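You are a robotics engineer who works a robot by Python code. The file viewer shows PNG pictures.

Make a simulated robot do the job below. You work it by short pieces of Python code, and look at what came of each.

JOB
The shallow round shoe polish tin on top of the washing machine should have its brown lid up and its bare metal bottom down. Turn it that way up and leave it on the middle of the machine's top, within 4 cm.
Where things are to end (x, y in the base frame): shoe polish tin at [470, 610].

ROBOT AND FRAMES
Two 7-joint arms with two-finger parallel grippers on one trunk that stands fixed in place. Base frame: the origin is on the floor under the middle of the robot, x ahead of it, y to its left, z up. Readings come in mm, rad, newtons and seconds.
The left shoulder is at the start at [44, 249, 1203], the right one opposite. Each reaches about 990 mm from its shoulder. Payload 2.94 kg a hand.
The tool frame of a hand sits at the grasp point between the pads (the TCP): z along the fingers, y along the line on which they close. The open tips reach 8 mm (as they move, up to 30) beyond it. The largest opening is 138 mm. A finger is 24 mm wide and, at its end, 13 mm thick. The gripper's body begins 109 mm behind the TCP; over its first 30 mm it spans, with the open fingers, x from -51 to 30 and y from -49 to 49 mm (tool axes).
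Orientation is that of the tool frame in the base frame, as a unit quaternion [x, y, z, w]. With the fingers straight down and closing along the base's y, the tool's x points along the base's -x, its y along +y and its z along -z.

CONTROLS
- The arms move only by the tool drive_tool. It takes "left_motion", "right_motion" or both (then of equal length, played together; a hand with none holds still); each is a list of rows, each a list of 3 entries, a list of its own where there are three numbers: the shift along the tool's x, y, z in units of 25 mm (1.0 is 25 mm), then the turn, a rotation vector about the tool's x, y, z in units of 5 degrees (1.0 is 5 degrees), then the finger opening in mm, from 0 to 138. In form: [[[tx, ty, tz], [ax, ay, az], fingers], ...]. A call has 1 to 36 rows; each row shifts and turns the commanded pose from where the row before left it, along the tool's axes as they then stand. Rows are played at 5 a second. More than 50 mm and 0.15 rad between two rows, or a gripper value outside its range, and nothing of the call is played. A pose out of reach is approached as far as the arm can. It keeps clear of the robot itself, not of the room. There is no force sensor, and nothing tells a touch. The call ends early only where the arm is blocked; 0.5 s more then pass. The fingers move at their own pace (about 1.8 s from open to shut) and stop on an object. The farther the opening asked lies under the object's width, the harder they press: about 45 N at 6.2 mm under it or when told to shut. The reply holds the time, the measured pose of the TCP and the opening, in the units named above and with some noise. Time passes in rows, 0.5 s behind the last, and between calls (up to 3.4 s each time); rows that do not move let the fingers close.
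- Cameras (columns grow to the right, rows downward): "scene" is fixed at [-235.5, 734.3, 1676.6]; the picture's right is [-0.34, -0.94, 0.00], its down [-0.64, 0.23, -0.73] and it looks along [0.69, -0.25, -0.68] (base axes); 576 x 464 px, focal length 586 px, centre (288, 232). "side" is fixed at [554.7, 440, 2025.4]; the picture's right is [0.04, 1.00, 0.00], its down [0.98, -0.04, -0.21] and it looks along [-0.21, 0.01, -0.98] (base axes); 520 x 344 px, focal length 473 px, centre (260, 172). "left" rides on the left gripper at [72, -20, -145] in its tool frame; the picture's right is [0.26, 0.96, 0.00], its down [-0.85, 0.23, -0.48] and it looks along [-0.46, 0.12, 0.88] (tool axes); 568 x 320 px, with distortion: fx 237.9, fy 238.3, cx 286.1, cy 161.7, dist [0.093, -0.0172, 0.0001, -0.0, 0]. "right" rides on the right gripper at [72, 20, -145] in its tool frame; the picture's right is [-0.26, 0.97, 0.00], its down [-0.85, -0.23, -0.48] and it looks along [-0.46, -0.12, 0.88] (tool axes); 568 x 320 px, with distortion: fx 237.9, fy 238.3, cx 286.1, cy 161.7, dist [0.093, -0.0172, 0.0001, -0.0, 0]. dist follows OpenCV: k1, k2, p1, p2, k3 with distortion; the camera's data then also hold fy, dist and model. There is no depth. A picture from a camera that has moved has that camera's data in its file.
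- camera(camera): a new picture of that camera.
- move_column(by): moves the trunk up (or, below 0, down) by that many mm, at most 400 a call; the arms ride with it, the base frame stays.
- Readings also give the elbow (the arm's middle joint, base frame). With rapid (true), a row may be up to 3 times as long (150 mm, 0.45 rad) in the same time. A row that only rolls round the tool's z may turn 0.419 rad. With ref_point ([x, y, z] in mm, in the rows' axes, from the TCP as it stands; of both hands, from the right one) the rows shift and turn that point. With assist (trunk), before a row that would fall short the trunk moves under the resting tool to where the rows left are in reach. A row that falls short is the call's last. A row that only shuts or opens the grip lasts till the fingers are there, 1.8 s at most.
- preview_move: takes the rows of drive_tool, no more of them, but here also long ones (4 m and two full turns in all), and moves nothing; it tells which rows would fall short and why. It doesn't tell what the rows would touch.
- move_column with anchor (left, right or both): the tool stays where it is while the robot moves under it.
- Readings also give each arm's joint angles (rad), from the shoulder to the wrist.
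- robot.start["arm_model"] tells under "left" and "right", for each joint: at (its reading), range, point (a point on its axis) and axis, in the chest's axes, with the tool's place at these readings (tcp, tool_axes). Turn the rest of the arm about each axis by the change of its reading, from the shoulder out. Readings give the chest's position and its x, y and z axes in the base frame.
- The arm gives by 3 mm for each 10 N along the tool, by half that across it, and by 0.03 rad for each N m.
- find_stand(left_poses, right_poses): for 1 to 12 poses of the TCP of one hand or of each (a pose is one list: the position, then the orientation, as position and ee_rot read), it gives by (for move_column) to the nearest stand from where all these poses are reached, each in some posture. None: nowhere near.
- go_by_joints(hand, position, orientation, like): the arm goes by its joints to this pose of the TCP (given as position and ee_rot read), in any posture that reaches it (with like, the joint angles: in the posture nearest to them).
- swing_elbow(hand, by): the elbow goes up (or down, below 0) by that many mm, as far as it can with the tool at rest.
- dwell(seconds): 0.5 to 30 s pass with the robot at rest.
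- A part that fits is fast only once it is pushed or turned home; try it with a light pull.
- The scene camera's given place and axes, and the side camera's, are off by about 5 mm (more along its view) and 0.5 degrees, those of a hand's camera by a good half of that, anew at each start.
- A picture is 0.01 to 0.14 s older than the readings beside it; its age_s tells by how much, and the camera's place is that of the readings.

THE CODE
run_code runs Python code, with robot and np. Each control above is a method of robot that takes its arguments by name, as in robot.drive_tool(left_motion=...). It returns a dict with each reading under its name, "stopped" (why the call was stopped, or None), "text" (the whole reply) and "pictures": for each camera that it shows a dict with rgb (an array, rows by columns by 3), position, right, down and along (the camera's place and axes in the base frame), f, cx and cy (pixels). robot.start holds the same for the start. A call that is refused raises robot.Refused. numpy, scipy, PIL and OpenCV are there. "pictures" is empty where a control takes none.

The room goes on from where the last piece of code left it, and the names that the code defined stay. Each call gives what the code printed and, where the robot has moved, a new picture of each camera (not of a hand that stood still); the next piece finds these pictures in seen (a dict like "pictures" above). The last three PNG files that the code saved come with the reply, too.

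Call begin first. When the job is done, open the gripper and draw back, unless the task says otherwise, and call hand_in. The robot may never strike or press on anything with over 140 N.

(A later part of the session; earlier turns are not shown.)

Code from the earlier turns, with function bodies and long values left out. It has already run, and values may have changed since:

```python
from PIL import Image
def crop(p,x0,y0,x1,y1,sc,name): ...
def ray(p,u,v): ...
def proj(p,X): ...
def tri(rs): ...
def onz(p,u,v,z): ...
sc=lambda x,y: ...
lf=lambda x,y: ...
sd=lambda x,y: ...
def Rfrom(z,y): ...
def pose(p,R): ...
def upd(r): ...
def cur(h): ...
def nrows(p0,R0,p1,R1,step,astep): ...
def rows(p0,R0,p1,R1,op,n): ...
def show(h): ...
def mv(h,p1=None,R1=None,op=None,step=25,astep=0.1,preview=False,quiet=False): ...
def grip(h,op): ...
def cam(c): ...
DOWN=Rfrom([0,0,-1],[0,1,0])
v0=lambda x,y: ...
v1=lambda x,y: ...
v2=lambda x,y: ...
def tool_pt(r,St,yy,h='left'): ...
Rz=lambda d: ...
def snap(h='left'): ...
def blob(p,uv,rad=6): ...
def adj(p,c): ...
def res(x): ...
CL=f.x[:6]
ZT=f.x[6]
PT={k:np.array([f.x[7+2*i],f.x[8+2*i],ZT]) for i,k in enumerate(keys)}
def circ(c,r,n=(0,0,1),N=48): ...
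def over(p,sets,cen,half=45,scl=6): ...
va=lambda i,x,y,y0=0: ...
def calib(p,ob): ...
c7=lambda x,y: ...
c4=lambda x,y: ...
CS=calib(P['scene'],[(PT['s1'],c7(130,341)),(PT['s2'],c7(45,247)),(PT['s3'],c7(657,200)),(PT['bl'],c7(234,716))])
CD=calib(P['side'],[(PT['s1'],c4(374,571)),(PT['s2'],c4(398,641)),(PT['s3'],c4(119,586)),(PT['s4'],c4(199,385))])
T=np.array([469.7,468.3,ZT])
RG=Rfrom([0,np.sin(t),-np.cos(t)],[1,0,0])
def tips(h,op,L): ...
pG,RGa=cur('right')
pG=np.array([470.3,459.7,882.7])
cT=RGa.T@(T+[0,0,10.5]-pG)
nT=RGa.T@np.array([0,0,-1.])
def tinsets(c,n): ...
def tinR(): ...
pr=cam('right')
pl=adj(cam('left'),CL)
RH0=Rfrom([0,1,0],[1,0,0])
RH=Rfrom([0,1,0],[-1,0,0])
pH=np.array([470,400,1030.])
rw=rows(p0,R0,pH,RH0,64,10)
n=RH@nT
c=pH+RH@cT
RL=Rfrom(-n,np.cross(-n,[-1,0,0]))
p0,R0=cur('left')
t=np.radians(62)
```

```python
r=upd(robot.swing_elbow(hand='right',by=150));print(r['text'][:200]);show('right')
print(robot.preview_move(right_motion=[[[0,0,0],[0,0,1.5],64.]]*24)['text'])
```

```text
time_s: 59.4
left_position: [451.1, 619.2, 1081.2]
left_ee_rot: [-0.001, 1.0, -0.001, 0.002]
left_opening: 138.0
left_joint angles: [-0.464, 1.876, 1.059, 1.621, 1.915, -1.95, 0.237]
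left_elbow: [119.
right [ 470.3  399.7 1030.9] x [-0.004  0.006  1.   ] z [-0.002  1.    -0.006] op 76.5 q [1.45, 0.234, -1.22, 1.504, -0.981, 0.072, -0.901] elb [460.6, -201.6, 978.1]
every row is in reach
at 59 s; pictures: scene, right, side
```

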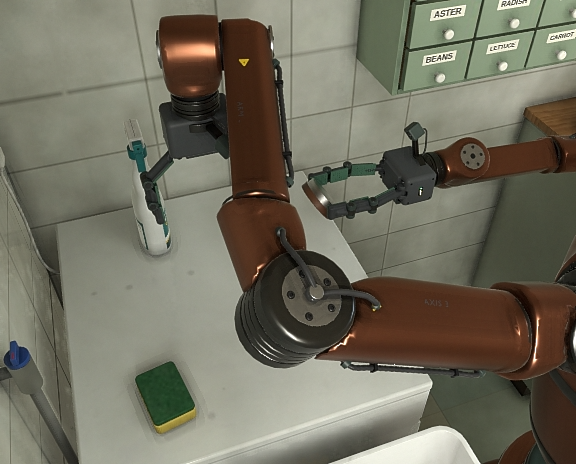

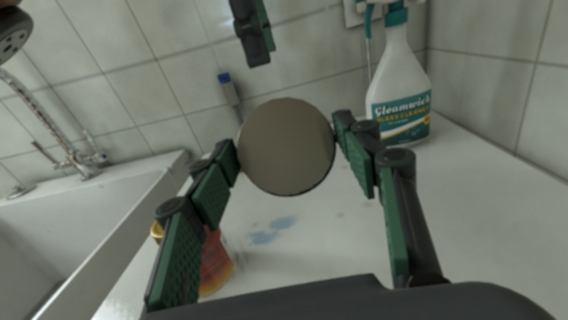

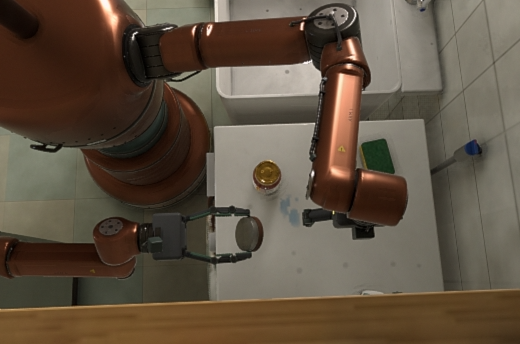

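```python
r=upd(robot.move_column(by=60));show('right');show('left')
r=upd(robot.drive_tool(right_motion=[[[0,0,0],[0,0,1.5],64.]]*12));show('right')
r=upd(robot.drive_tool(right_motion=[[[0,0,0],[0,0,1.5],64.]]*12));show('right')
```

```text
right [ 470.5  402.1 1089.4] x [-0.004  0.008  1.   ] z [-0.004  1.    -0.008] op 76.5 q [1.335, 0.176, -1.119, 1.431, -1.082, 0.19, -0.887] elb [434.1, -192.8, 1015.5]
left [ 451.2  619.4 1138.7] x [-1.    -0.002 -0.002] z [ 0.002 -0.002 -1.   ] op 138.0 q [0.061, 1.99, 0.365, 1.587, 2.007, -1.836, 0.183] elb [109.9, 584.8, 1292.0]
right [ 470.3  401.7 1089.9] x [1.    0.001 0.001] z [-0.001  1.    -0.006] op 76.5 q [1.4, 0.222, -1.276, 1.536, -0.387, 0.012, 0.084] elb [439.1, -203.6, 1039.3]
right [ 469.2  401.3 1089.8] x [ 0.    -0.002 -1.   ] z [-0.002  1.    -0.002] op 76.5 q [1.353, 0.209, -1.229, 1.689, 0.37, -0.148, 0.85] elb [435.5, -204.7, 1020.6]
at 67 s; pictures: scene, right, left, side
```

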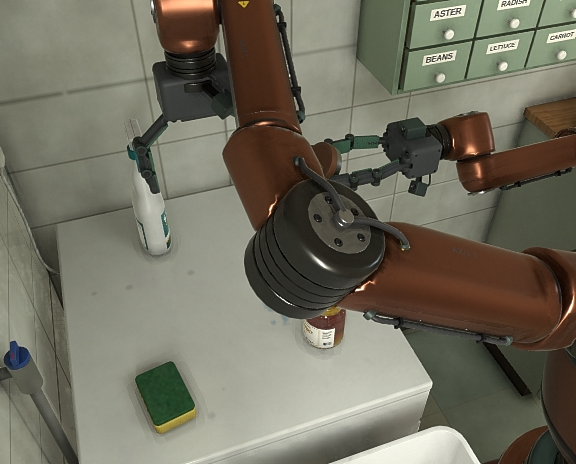

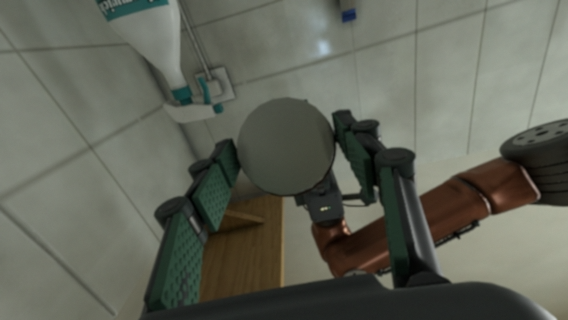

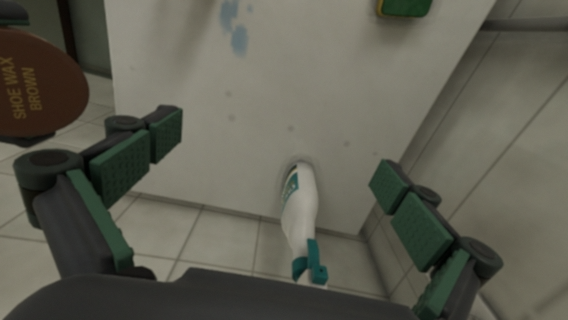

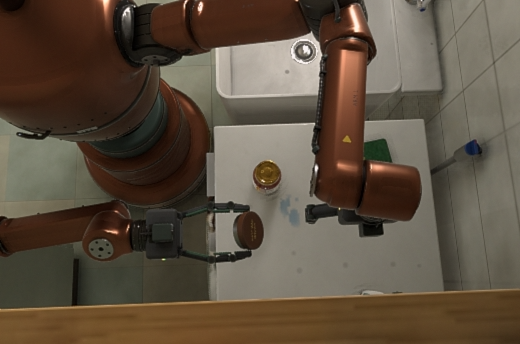

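```python
upd(robot.dwell(seconds=0.5))
c,n=tinR();print(c,n)
pR,RR=cur('right')
RL=Rfrom(-n,np.cross(-n,RR[:,1]));print(RL)
mv('left',c+110*n,RL,op=110,preview=True)
mv('left',c+110*n,RL,op=110,astep=0.07)
upd(robot.dwell(seconds=0.5));show('left');show('right')
c,n=tinR()
pl1=adj(cam('left'),CL);pr=cam('right');ps=adj(cam('side'),CD)
Image.fromarray(np.hstack([over(pl1,tinsets(c,n),c,80,5),over(ps,tinsets(c,n),c,50,8)])).save('a.png')
```

```text
[ 469.72529428  423.21502126 1094.39362563] [-0.0010199   0.82270167  0.56847245]
[[-0.99999897  0.00100579  0.0010199 ]
 [-0.00026731  0.5684733  -0.82270167]
 [-0.00140725 -0.8227011  -0.56847245]]
every row is in reach
left [ 470.3  513.5 1156.6] x [-1.    -0.001 -0.002] z [ 0.002 -0.821 -0.571] op 109.9 q [-1.005, 2.044, 1.215, 1.107, 2.878, -1.862, 0.03] elb [145.3, 580.1, 1284.2]
left [ 470.2  513.5 1156.1] x [-1.    -0.001 -0.002] z [ 0.002 -0.821 -0.571] op 109.9 q [-1.004, 2.042, 1.213, 1.108, 2.878, -1.861, 0.03] elb [145.3, 580.1, 1284.2]
right [ 469.2  401.3 1089.7] x [ 0.004 -0.004 -1.   ] z [-0.004  1.    -0.004] op 76.5 q [1.349, 0.208, -1.23, 1.688, 0.368, -0.147, 0.846] elb [435.5, -204.7, 1020.6]
at 71 s; pictures: scene, right, left, side, a.png
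```

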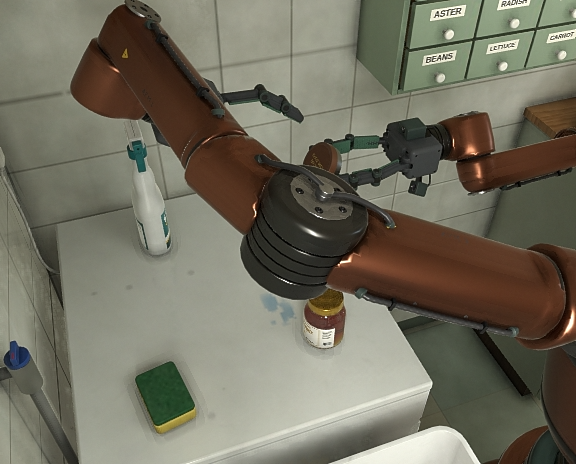

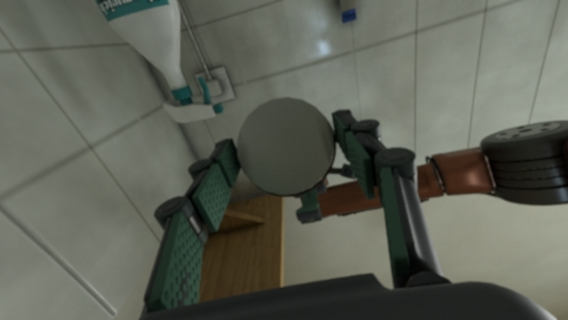

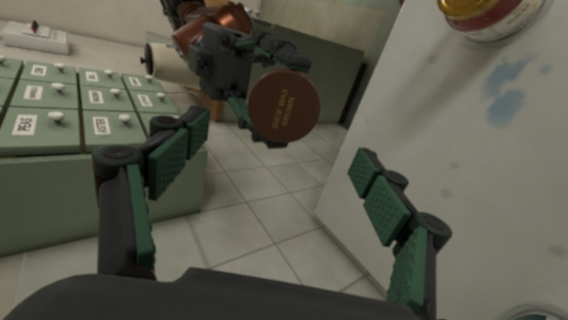

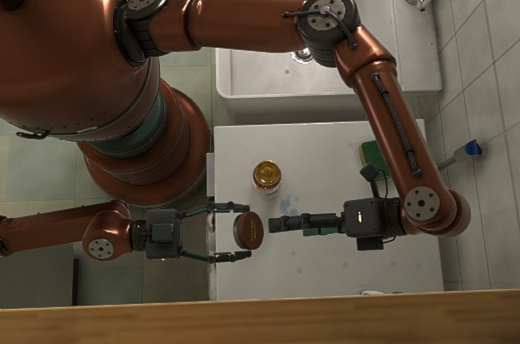

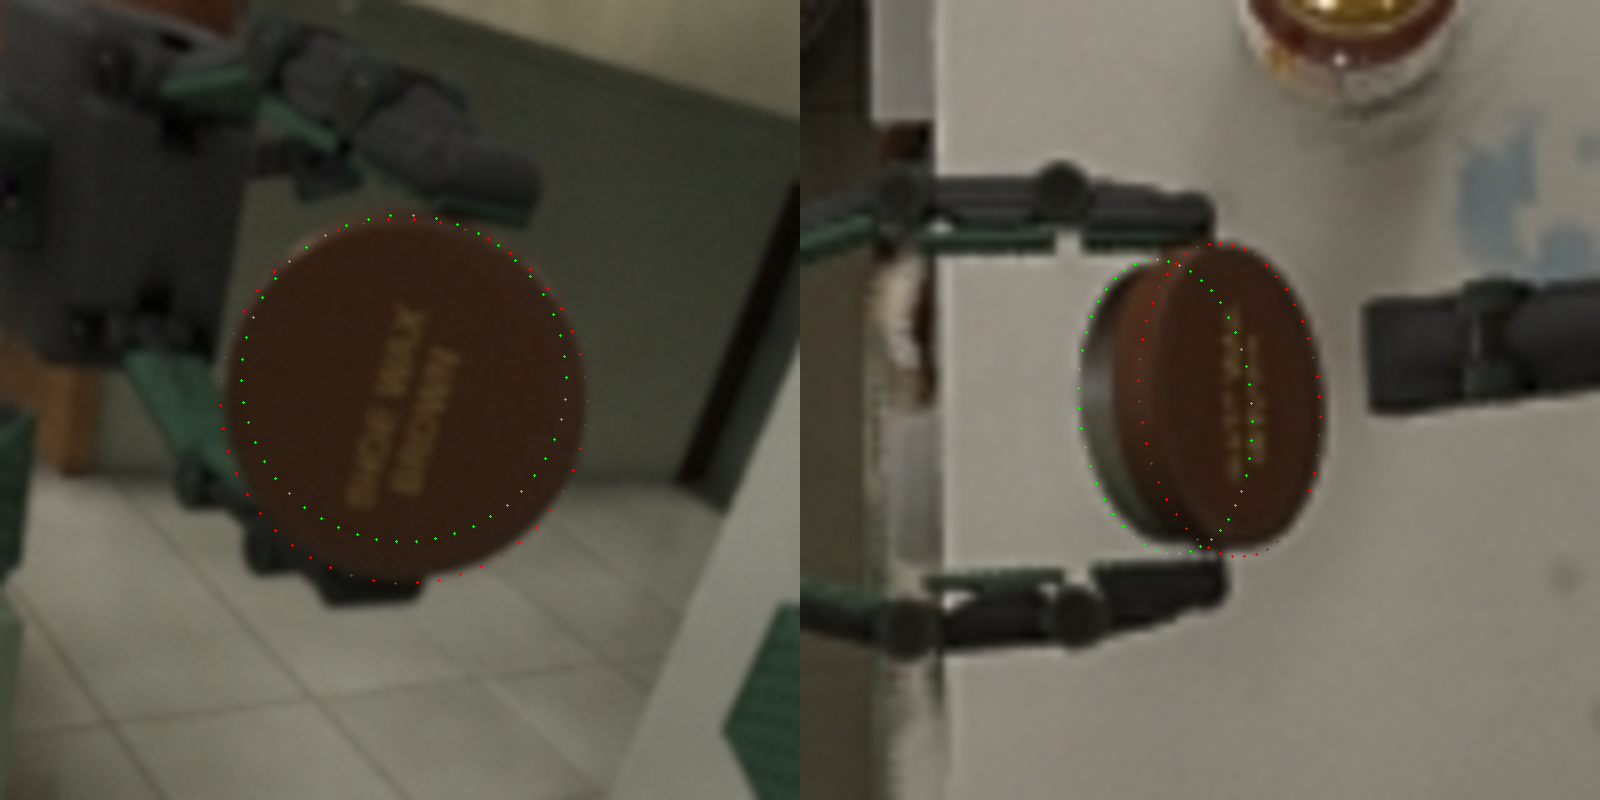

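```python
mv('left',c+55*n,RL,op=98,step=10)
mv('left',c+20.5*n,RL,op=94,step=6)
upd(robot.dwell(seconds=0.5));show('left');show('right')
c,n=tinR();pL,RLa=cur('left');print('tin in left tool',RLa.T@(c-pL),RLa.T@n)
pl1=adj(cam('left'),CL);pr=cam('right');ps=adj(cam('side'),CD)
s2=tinsets(c,n)+[(tips('left',94,23),(255,255,0))]
Image.fromarray(np.hstack([over(pl1,s2,c,100,3),over(pr,s2,c,100,3),over(ps,s2,c,50,6)])).save('a.png')
```

```text
left [ 467.4  469.8 1123.6] x [-1.  0. -0.] z [ 0.    -0.821 -0.571] op 98.1 q [-0.99, 1.977, 1.192, 1.342, 2.868, -1.693, 0.063] elb [125.1, 589.7, 1272.9]
left [ 470.5  438.7 1108.2] x [-1.  0. -0.] z [ 0.    -0.821 -0.571] op 93.8 q [-0.986, 1.97, 1.175, 1.447, 2.869, -1.593, 0.077] elb [120.9, 592.1, 1269.8]
left [ 470.8  438.3 1108.4] x [-1.  0. -0.] z [ 0.    -0.822 -0.57 ] op 93.8 q [-0.986, 1.97, 1.175, 1.449, 2.869, -1.592, 0.077] elb [120.9, 592.1, 1269.8]
right [ 469.2  401.3 1089.7] x [ 0.004 -0.006 -1.   ] z [-0.006  1.    -0.006] op 76.5 q [1.349, 0.208, -1.23, 1.688, 0.368, -0.147, 0.846] elb [435.5, -204.7, 1020.6]
tin in left tool [ 1.01845795  2.96351253 20.39280486] [ 0.00266312  0.00329203 -0.99999104]
at 75 s; pictures: scene, left, side, a.png
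```

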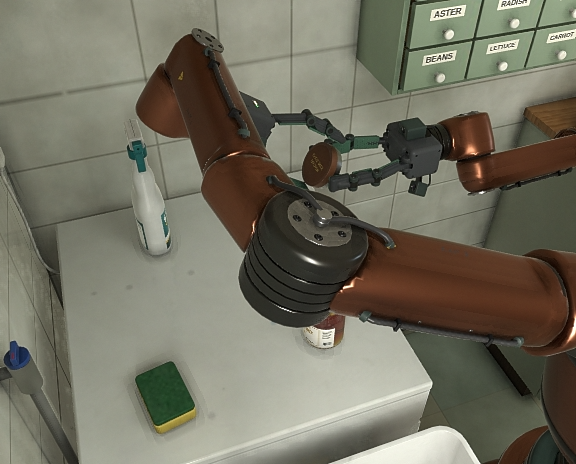

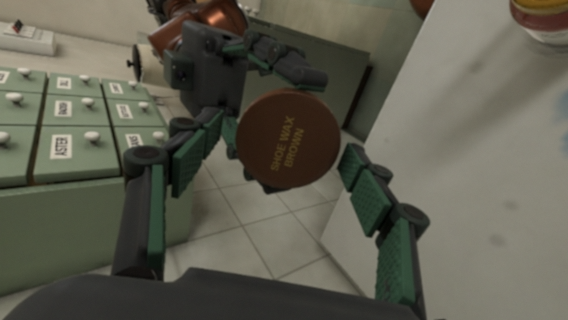

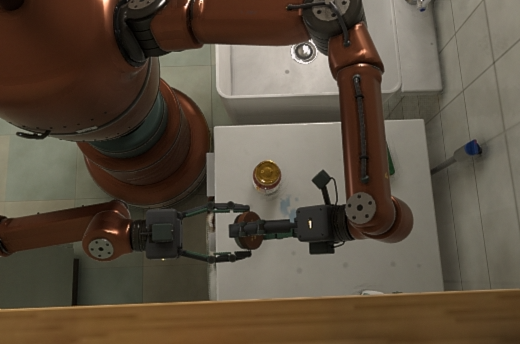

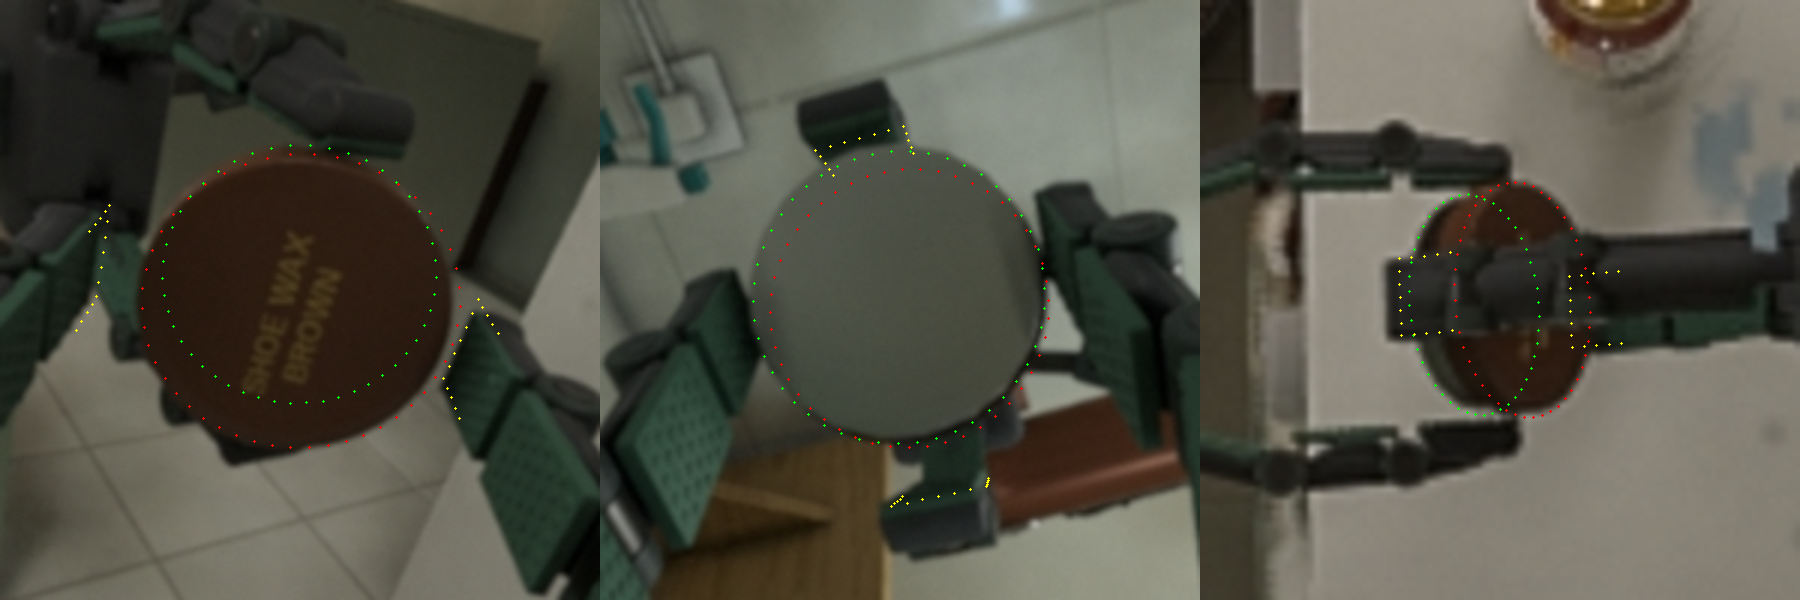

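```python
r=upd(robot.drive_tool(left_motion=[[[1.0/25,2.0/25,0.5/25],[0,0,0],94.],[[0,0,0],[0,0,0],94.]]));show('left')
grip('left',82)
grip('left',64)
upd(robot.dwell(seconds=0.7));show('left');show('right')
c,n=tinR();pL,RLa=cur('left');print('tin in left tool',RLa.T@(c-pL),RLa.T@n)
pl1=adj(cam('left'),CL);pr=cam('right');ps=adj(cam('side'),CD)
s2=tinsets(c,n)+[(tips('left',77,26),(255,255,0))]
Image.fromarray(np.hstack([over(pl1,s2,c,100,3),over(pr,s2,c,100,3),over(ps,s2,c,50,6)])).save('a.png')
```

```text
left [ 471.   440.7 1105.8] x [-1.  0. -0.] z [ 0.    -0.822 -0.57 ] op 93.8 q [-0.988, 1.967, 1.173, 1.449, 2.868, -1.593, 0.073] elb [118.5, 593.3, 1273.1]
left [ 471.2  440.7 1106.1] x [-1.  0. -0.] z [ 0.    -0.822 -0.57 ] op 81.9 q [-0.988, 1.967, 1.173, 1.447, 2.869, -1.595, 0.073] elb [122.5, 593.6, 1269.8]
left [ 471.3  440.9 1106.2] x [-1.  0. -0.] z [ 0.    -0.822 -0.57 ] op 74.9 q [-0.988, 1.969, 1.171, 1.445, 2.869, -1.595, 0.073] elb [122.5, 593.6, 1269.8]
left [ 471.4  440.8 1106.1] x [-1.  0. -0.] z [ 0.    -0.822 -0.57 ] op 74.9 q [-0.988, 1.969, 1.171, 1.445, 2.869, -1.595, 0.073] elb [122.5, 593.6, 1269.8]
right [ 469.3  400.9 1090. ] x [ 0.004 -0.004 -1.   ] z [-0.004  1.    -0.004] op 76.5 q [1.349, 0.209, -1.229, 1.688, 0.368, -0.147, 0.846] elb [436.3, -204.7, 1020.9]
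tin in left tool [ 1.47470572 -0.86737686 21.2793913 ] [ 0.0010199   0.00129017 -0.99999865]
at 78 s; pictures: scene, right, left, side, a.png
```

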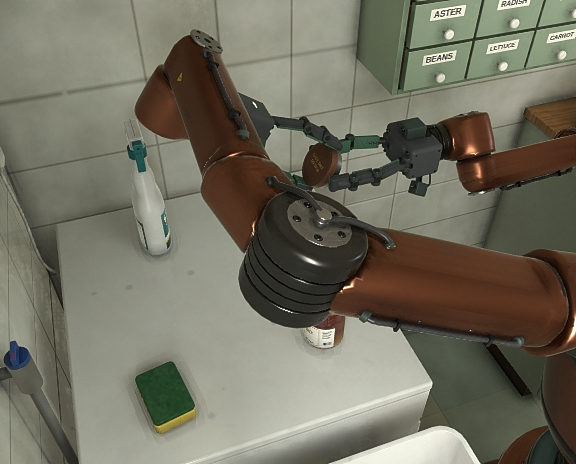

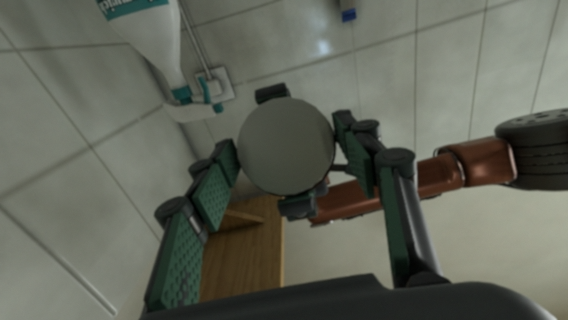

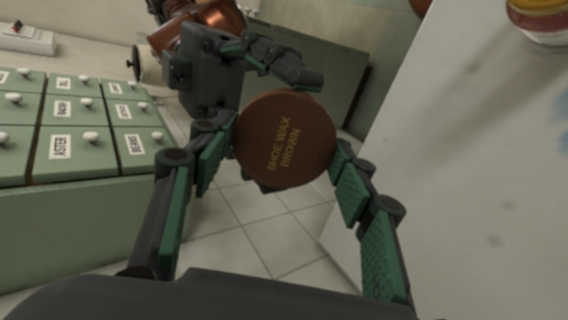

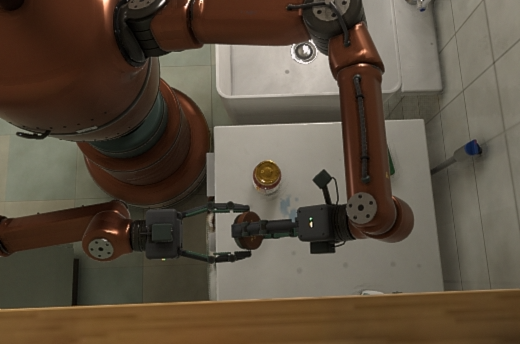

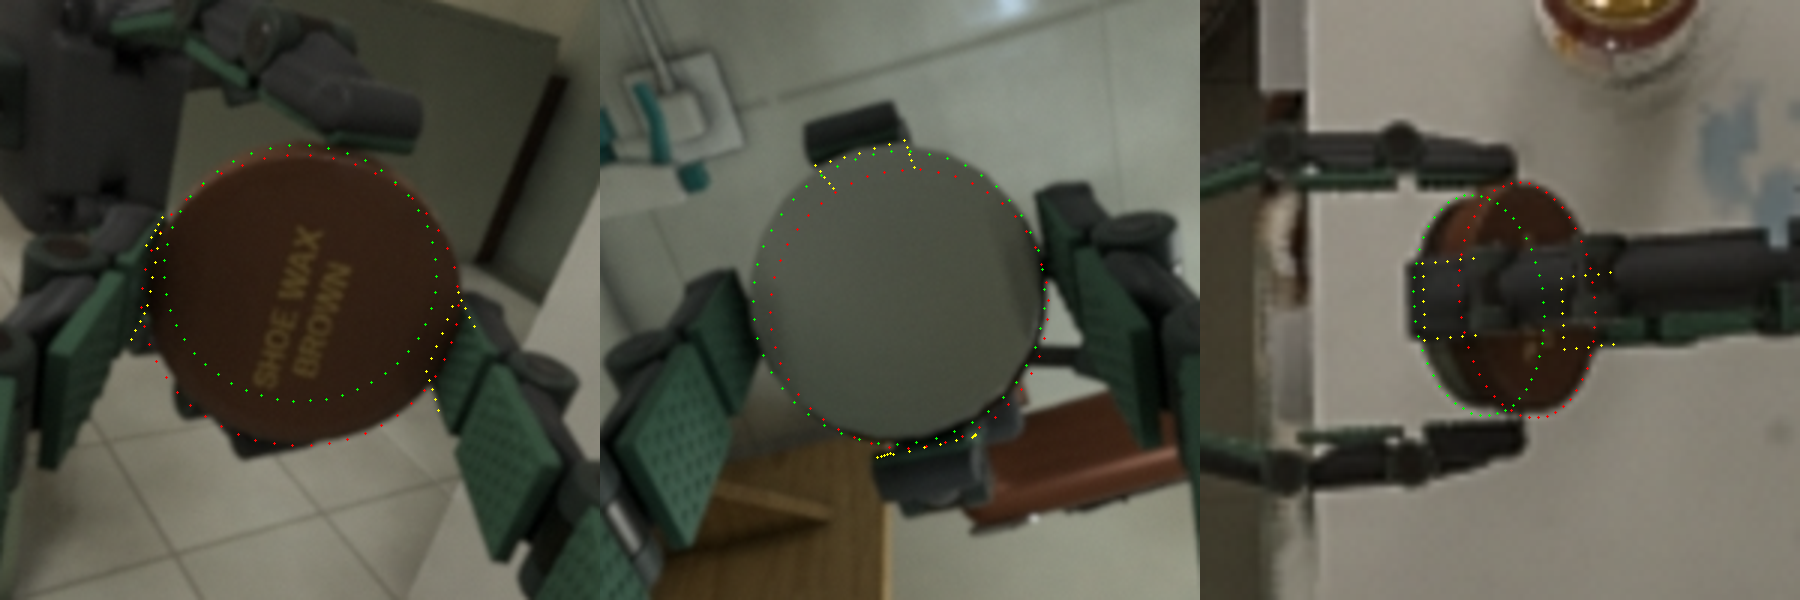

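```python
cL=RLa.T@(c-pL)
grip('right',108)
pR,RR=cur('right')
mv('right',pR+[0,-70,0],RR,step=10)
upd(robot.dwell(seconds=0.5));show('left')
def tinL():
    p,R=cur('left');return p+R@cL,-R[:,2]
c,n=tinL()
pl1=adj(cam('left'),CL);pr=cam('right');ps=adj(cam('side'),CD)
s2=tinsets(c,n)
Image.fromarray(np.hstack([over(pl1,s2,c,100,3),over(pr,s2,c,60,5),over(ps,s2,c,50,6)])).save('a.png')
```

```text
right [ 468.2  400.2 1090. ] x [ 0.001 -0.001 -1.   ] z [-0.001  1.    -0.001] op 108.4 q [1.351, 0.209, -1.229, 1.688, 0.37, -0.147, 0.848] elb [435.2, -205.8, 1018.8]
right [ 468.9  330.9 1088.7] x [ 0.    -0.002 -1.   ] z [-0.002  1.    -0.002] op 108.4 q [1.297, 0.386, -1.23, 1.869, 0.368, -0.143, 0.859] elb [435.3, -273.8, 1020.0]
left [ 470.7  440.  1106.8] x [-1.  0. -0.] z [ 0.    -0.822 -0.57 ] op 74.9 q [-0.988, 1.969, 1.173, 1.447, 2.869, -1.595, 0.073] elb [122.5, 593.6, 1269.8]
at 81 s; pictures: scene, right, side, a.png
```

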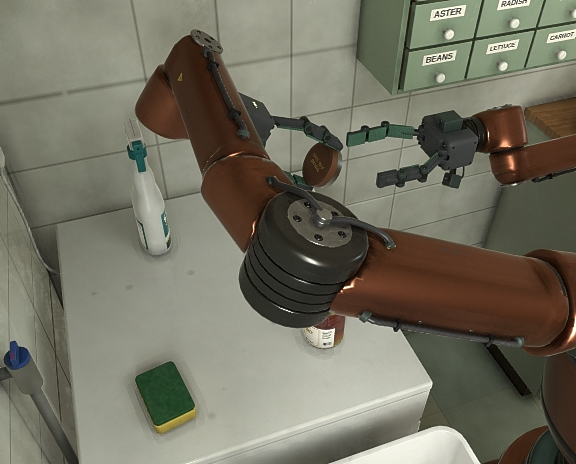

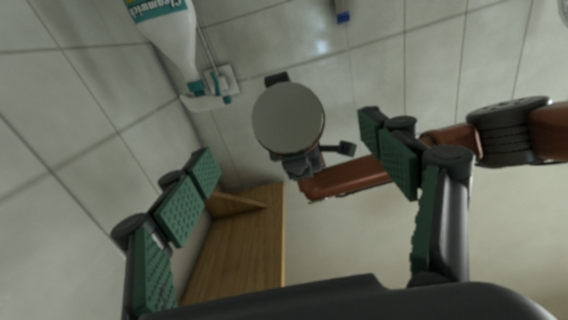

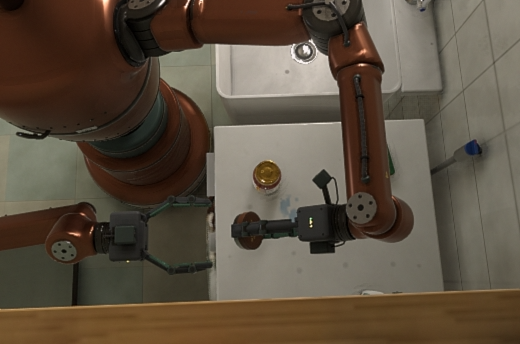

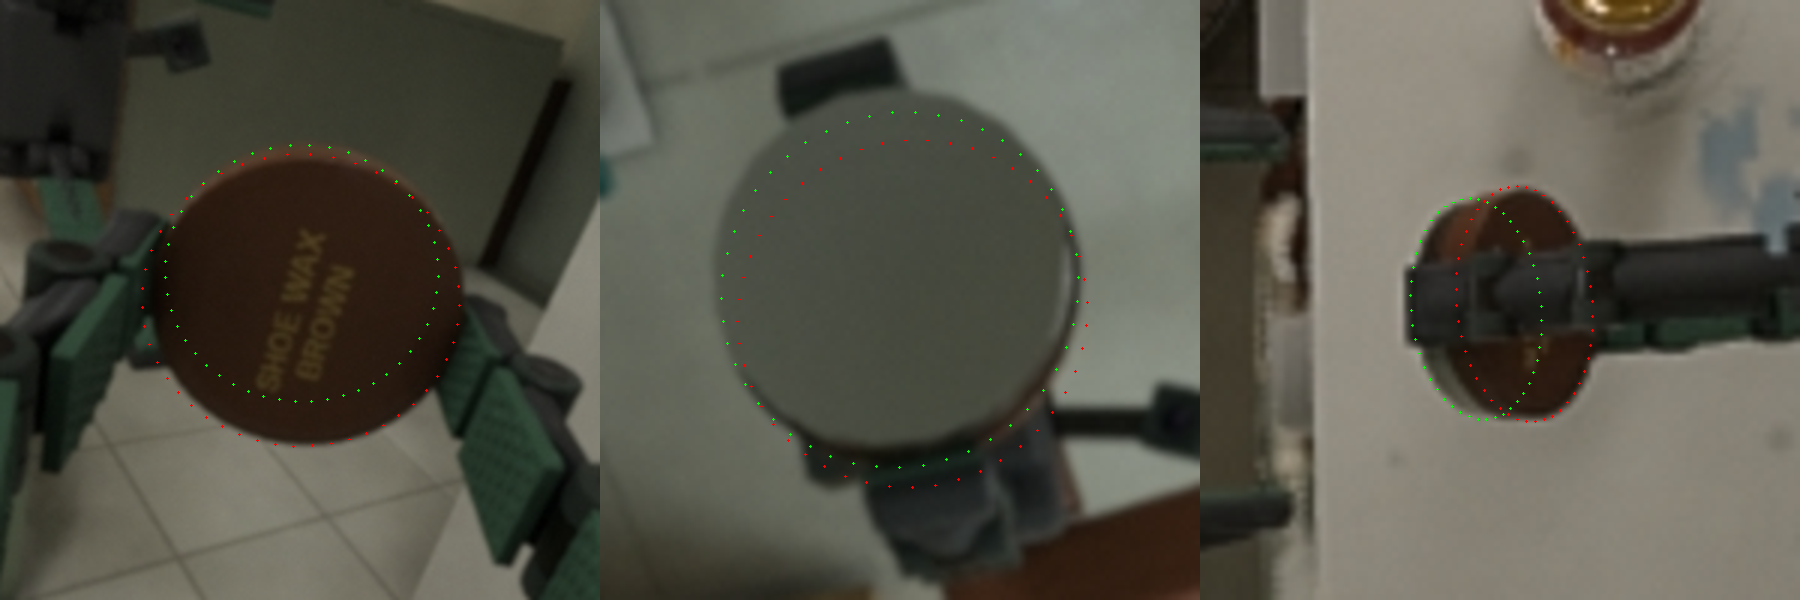

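```python
print(cL)
mv('left',[470,560,1060],DOWN,step=15,astep=0.07)
pP=np.array([470,610,ZT+10.5])-DOWN@cL;print(pP)
mv('left',pP+[0,0,40],DOWN,step=15)
upd(robot.dwell(seconds=0.5));show('left')
c,n=tinL();print(c,n)
pl1=adj(cam('left'),CL);ps=adj(cam('scene'),CS)
s2=tinsets(c,n)
Image.fromarray(np.hstack([over(pl1,s2,c,100,3),over(ps,s2,c,50,6)])).save('a.png')
for k,X in PT.items():
    uv=proj(pl1,X)[0];b=blob(pl1,uv)
    if b is not None: print(k,uv.round(1),(b[0]-uv).round(1),b[1].round(1))
```

```text
[ 1.47470572 -0.86737686 21.2793913 ]
left [ 472.5  560.8 1060.2] x [-1.     0.002 -0.002] z [ 0.002  0.004 -1.   ] op 74.9 q [-0.822, 1.957, 1.138, 1.775, 1.943, -1.655, 0.36] elb [118.2, 593.0, 1276.6]
[471.47470572 610.86737686 883.28230765]
left [471.7 610.1 923.3] x [-1.     0.002  0.002] z [-0.002  0.002 -1.   ] op 74.9 q [-0.939, 1.983, 0.85, 1.754, 1.883, -1.285, 0.232] elb [122.4, 591.5, 1270.4]
left [471.5 610.2 923.3] x [-1.     0.002  0.002] z [-0.002  0.002 -1.   ] op 74.9 q [-0.939, 1.983, 0.85, 1.756, 1.883, -1.285, 0.232] elb [121.5, 594.1, 1268.7]
[469.9810476  609.37817428 902.02191316] [ 0.00199799 -0.00200199  0.999996  ]
at 87 s; pictures: scene, left, side, a.png
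```

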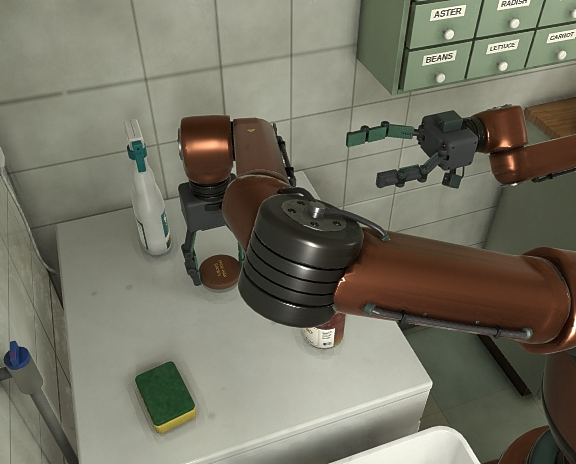

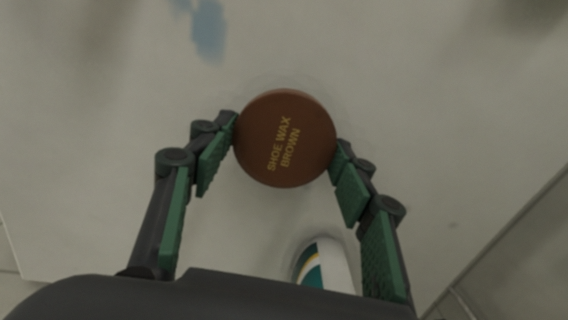

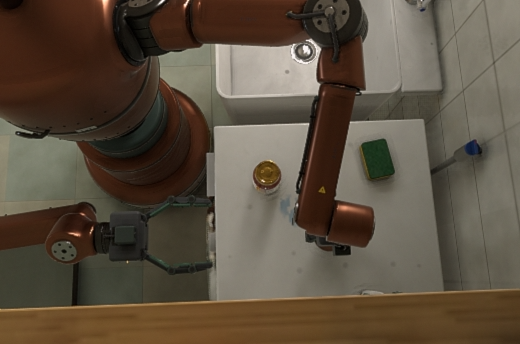

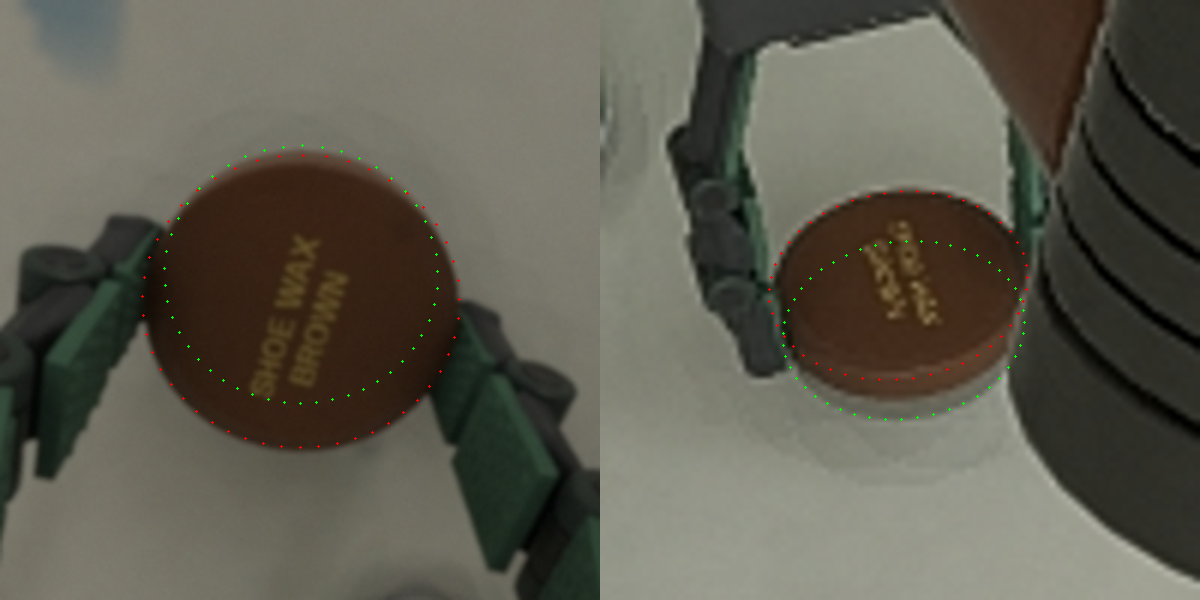

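```python
mv('left',pP+[0,0,10],DOWN,step=8)
mv('left',pP+[0,0,0],DOWN,step=2.5)
upd(robot.dwell(seconds=0.5));show('left')
c,n=tinL();print(c,n)
pl1=adj(cam('left'),CL);ps=adj(cam('scene'),CS)
s2=tinsets(c,n)
Image.fromarray(np.hstack([over(pl1,s2,c,100,3),over(ps,[],c,50,6)])).save('a.png')
```

```text
left [469.4 611.  892.3] x [-1.    -0.006  0.002] z [-0.002 -0.    -1.   ] op 74.9 q [-0.867, 2.023, 0.677, 1.758, 1.904, -1.175, 0.229] elb [132.4, 589.3, 1273.3]
left [473.5 610.2 883.5] x [-1.     0.002 -0.008] z [ 0.008 -0.002 -1.   ] op 74.9 q [-0.81, 2.051, 0.578, 1.758, 1.93, -1.119, 0.209] elb [143.2, 584.1, 1278.8]
left [473.7 610.3 883.6] x [-1.     0.002 -0.008] z [ 0.008 -0.002 -1.   ] op 74.9 q [-0.81, 2.051, 0.578, 1.758, 1.93, -1.119, 0.211] elb [143.2, 584.1, 1278.8]
[472.39379227 609.39283592 862.31125959] [-0.00799786  0.00200796  0.999966  ]
at 91 s; pictures: scene, left, side, a.png
```

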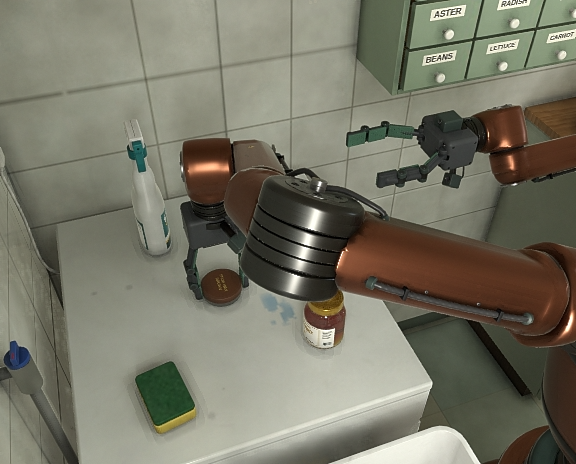

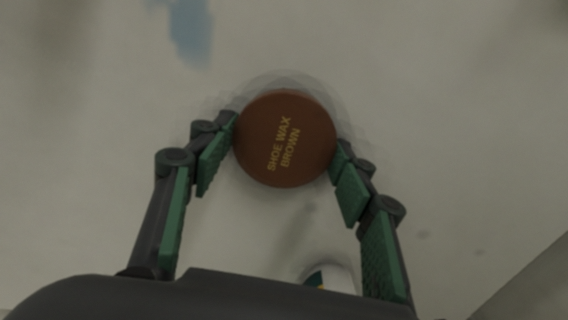

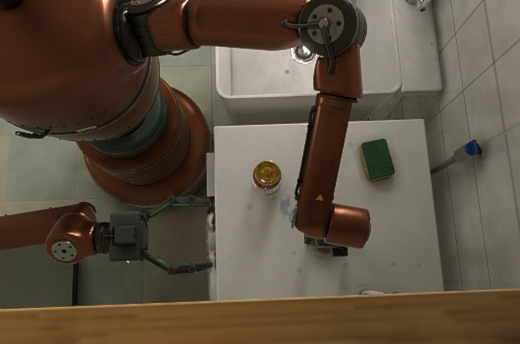

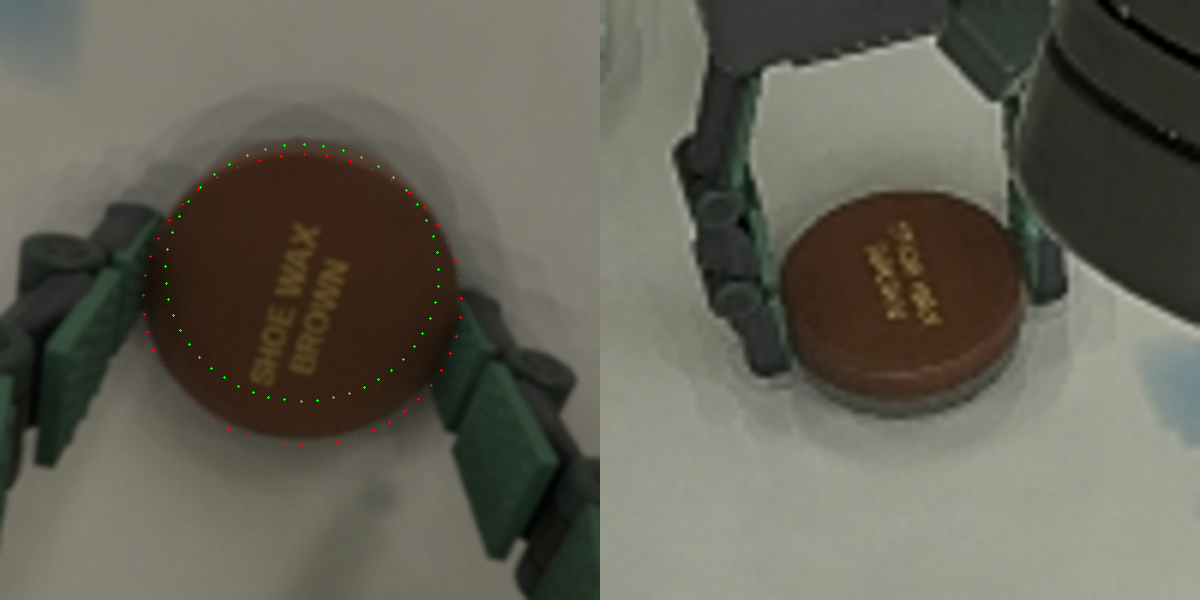

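```python
r=upd(robot.drive_tool(left_motion=[[[0,0,1.5/25],[0,0,0],64.],[[0,0,0],[0,0,0],64.]]));show('left')
grip('left',84)
grip('left',110)
p,R=cur('left')
mv('left',p+[0,0,70],DOWN,step=12)
mv('left',[440,600,1080],DOWN,op=138)
upd(robot.dwell(seconds=1));show('left');show('right')
pl1=adj(cam('left'),CL);ps=adj(cam('scene'),CS);pd=adj(cam('side'),CD)
c=np.array([470,610,ZT+10.5]);s2=tinsets(c,np.array([0,0,1.]))
Image.fromarray(np.hstack([over(pl1,s2,c,50,6),over(ps,s2,c,50,6)])).save('a.png')
```

```text
left [473.3 610.1 883.4] x [-1.     0.004 -0.008] z [ 0.008 -0.    -1.   ] op 74.9 q [-0.81, 2.051, 0.578, 1.759, 1.929, -1.119, 0.211] elb [143.2, 584.1, 1278.8]
left [472.3 608.9 882.5] x [-1.     0.002 -0.002] z [ 0.002 -0.    -1.   ] op 83.7 q [-0.812, 2.054, 0.576, 1.761, 1.929, -1.117, 0.213] elb [142.3, 581.8, 1281.7]
left [472.6 609.3 882. ] x [-1.     0.002 -0.002] z [ 0.002 -0.    -1.   ] op 109.5 q [-0.815, 2.056, 0.576, 1.758, 1.932, -1.115, 0.209] elb [142.3, 581.8, 1281.7]
left [472.9 611.9 952.2] x [-1.     0.002 -0.004] z [ 0.004 -0.    -1.   ] op 109.5 q [-0.653, 1.974, 0.634, 1.745, 1.916, -1.351, 0.216] elb [117.1, 593.3, 1272.7]
left [ 439.1  599.1 1079.8] x [-1.     0.002  0.002] z [-0.002 -0.006 -1.   ] op 137.7 q [-0.417, 1.848, 0.824, 1.761, 1.915, -1.792, 0.29] elb [88.6, 604.2, 1250.8]
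left [ 439.2  599.  1079.9] x [-1.     0.002  0.002] z [-0.002 -0.006 -1.   ] op 137.7 q [-0.417, 1.848, 0.824, 1.761, 1.915, -1.792, 0.29] elb [88.6, 604.2, 1250.8]
right [ 469.1  331.  1088.5] x [ 0.002 -0.002 -1.   ] z [-0.004  1.    -0.002] op 108.4 q [1.292, 0.386, -1.234, 1.864, 0.368, -0.136, 0.855] elb [434.2, -274.6, 1021.5]
at 98 s; pictures: scene, left, side, a.png
```

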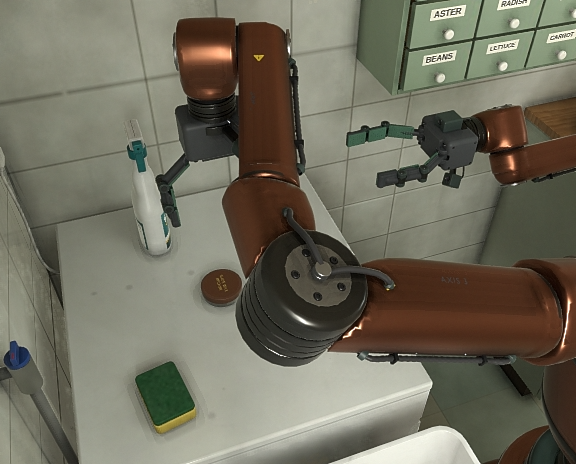

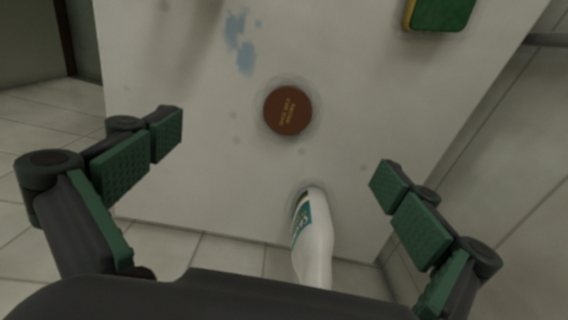

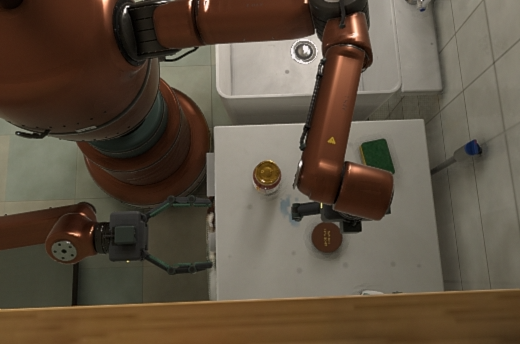

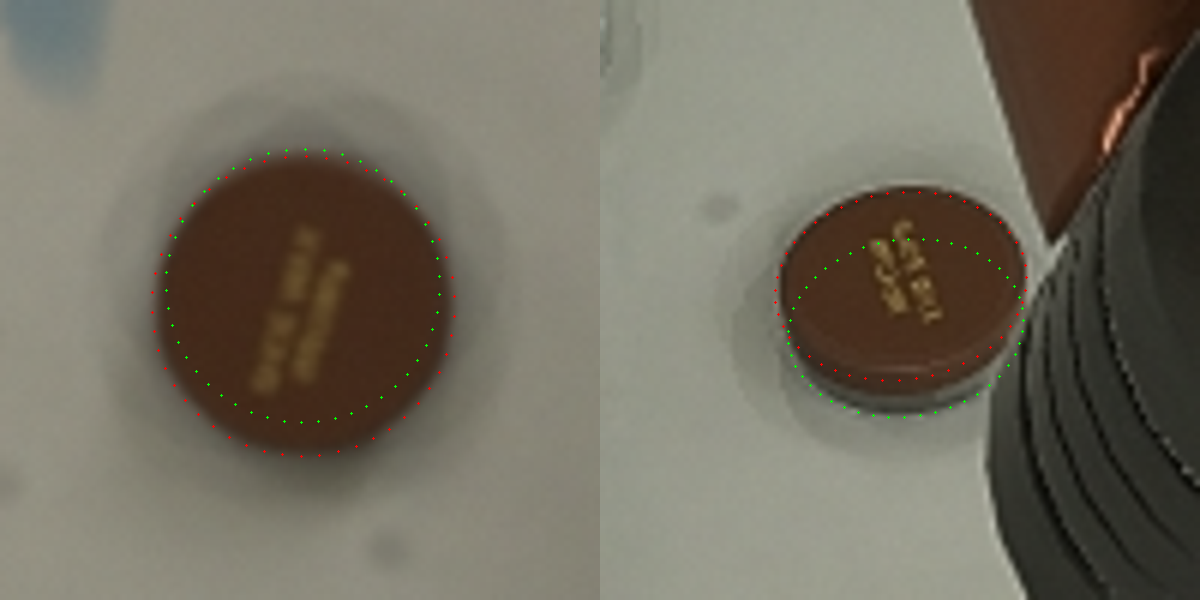

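Request:
hand_in()

```text
Handed in.
```

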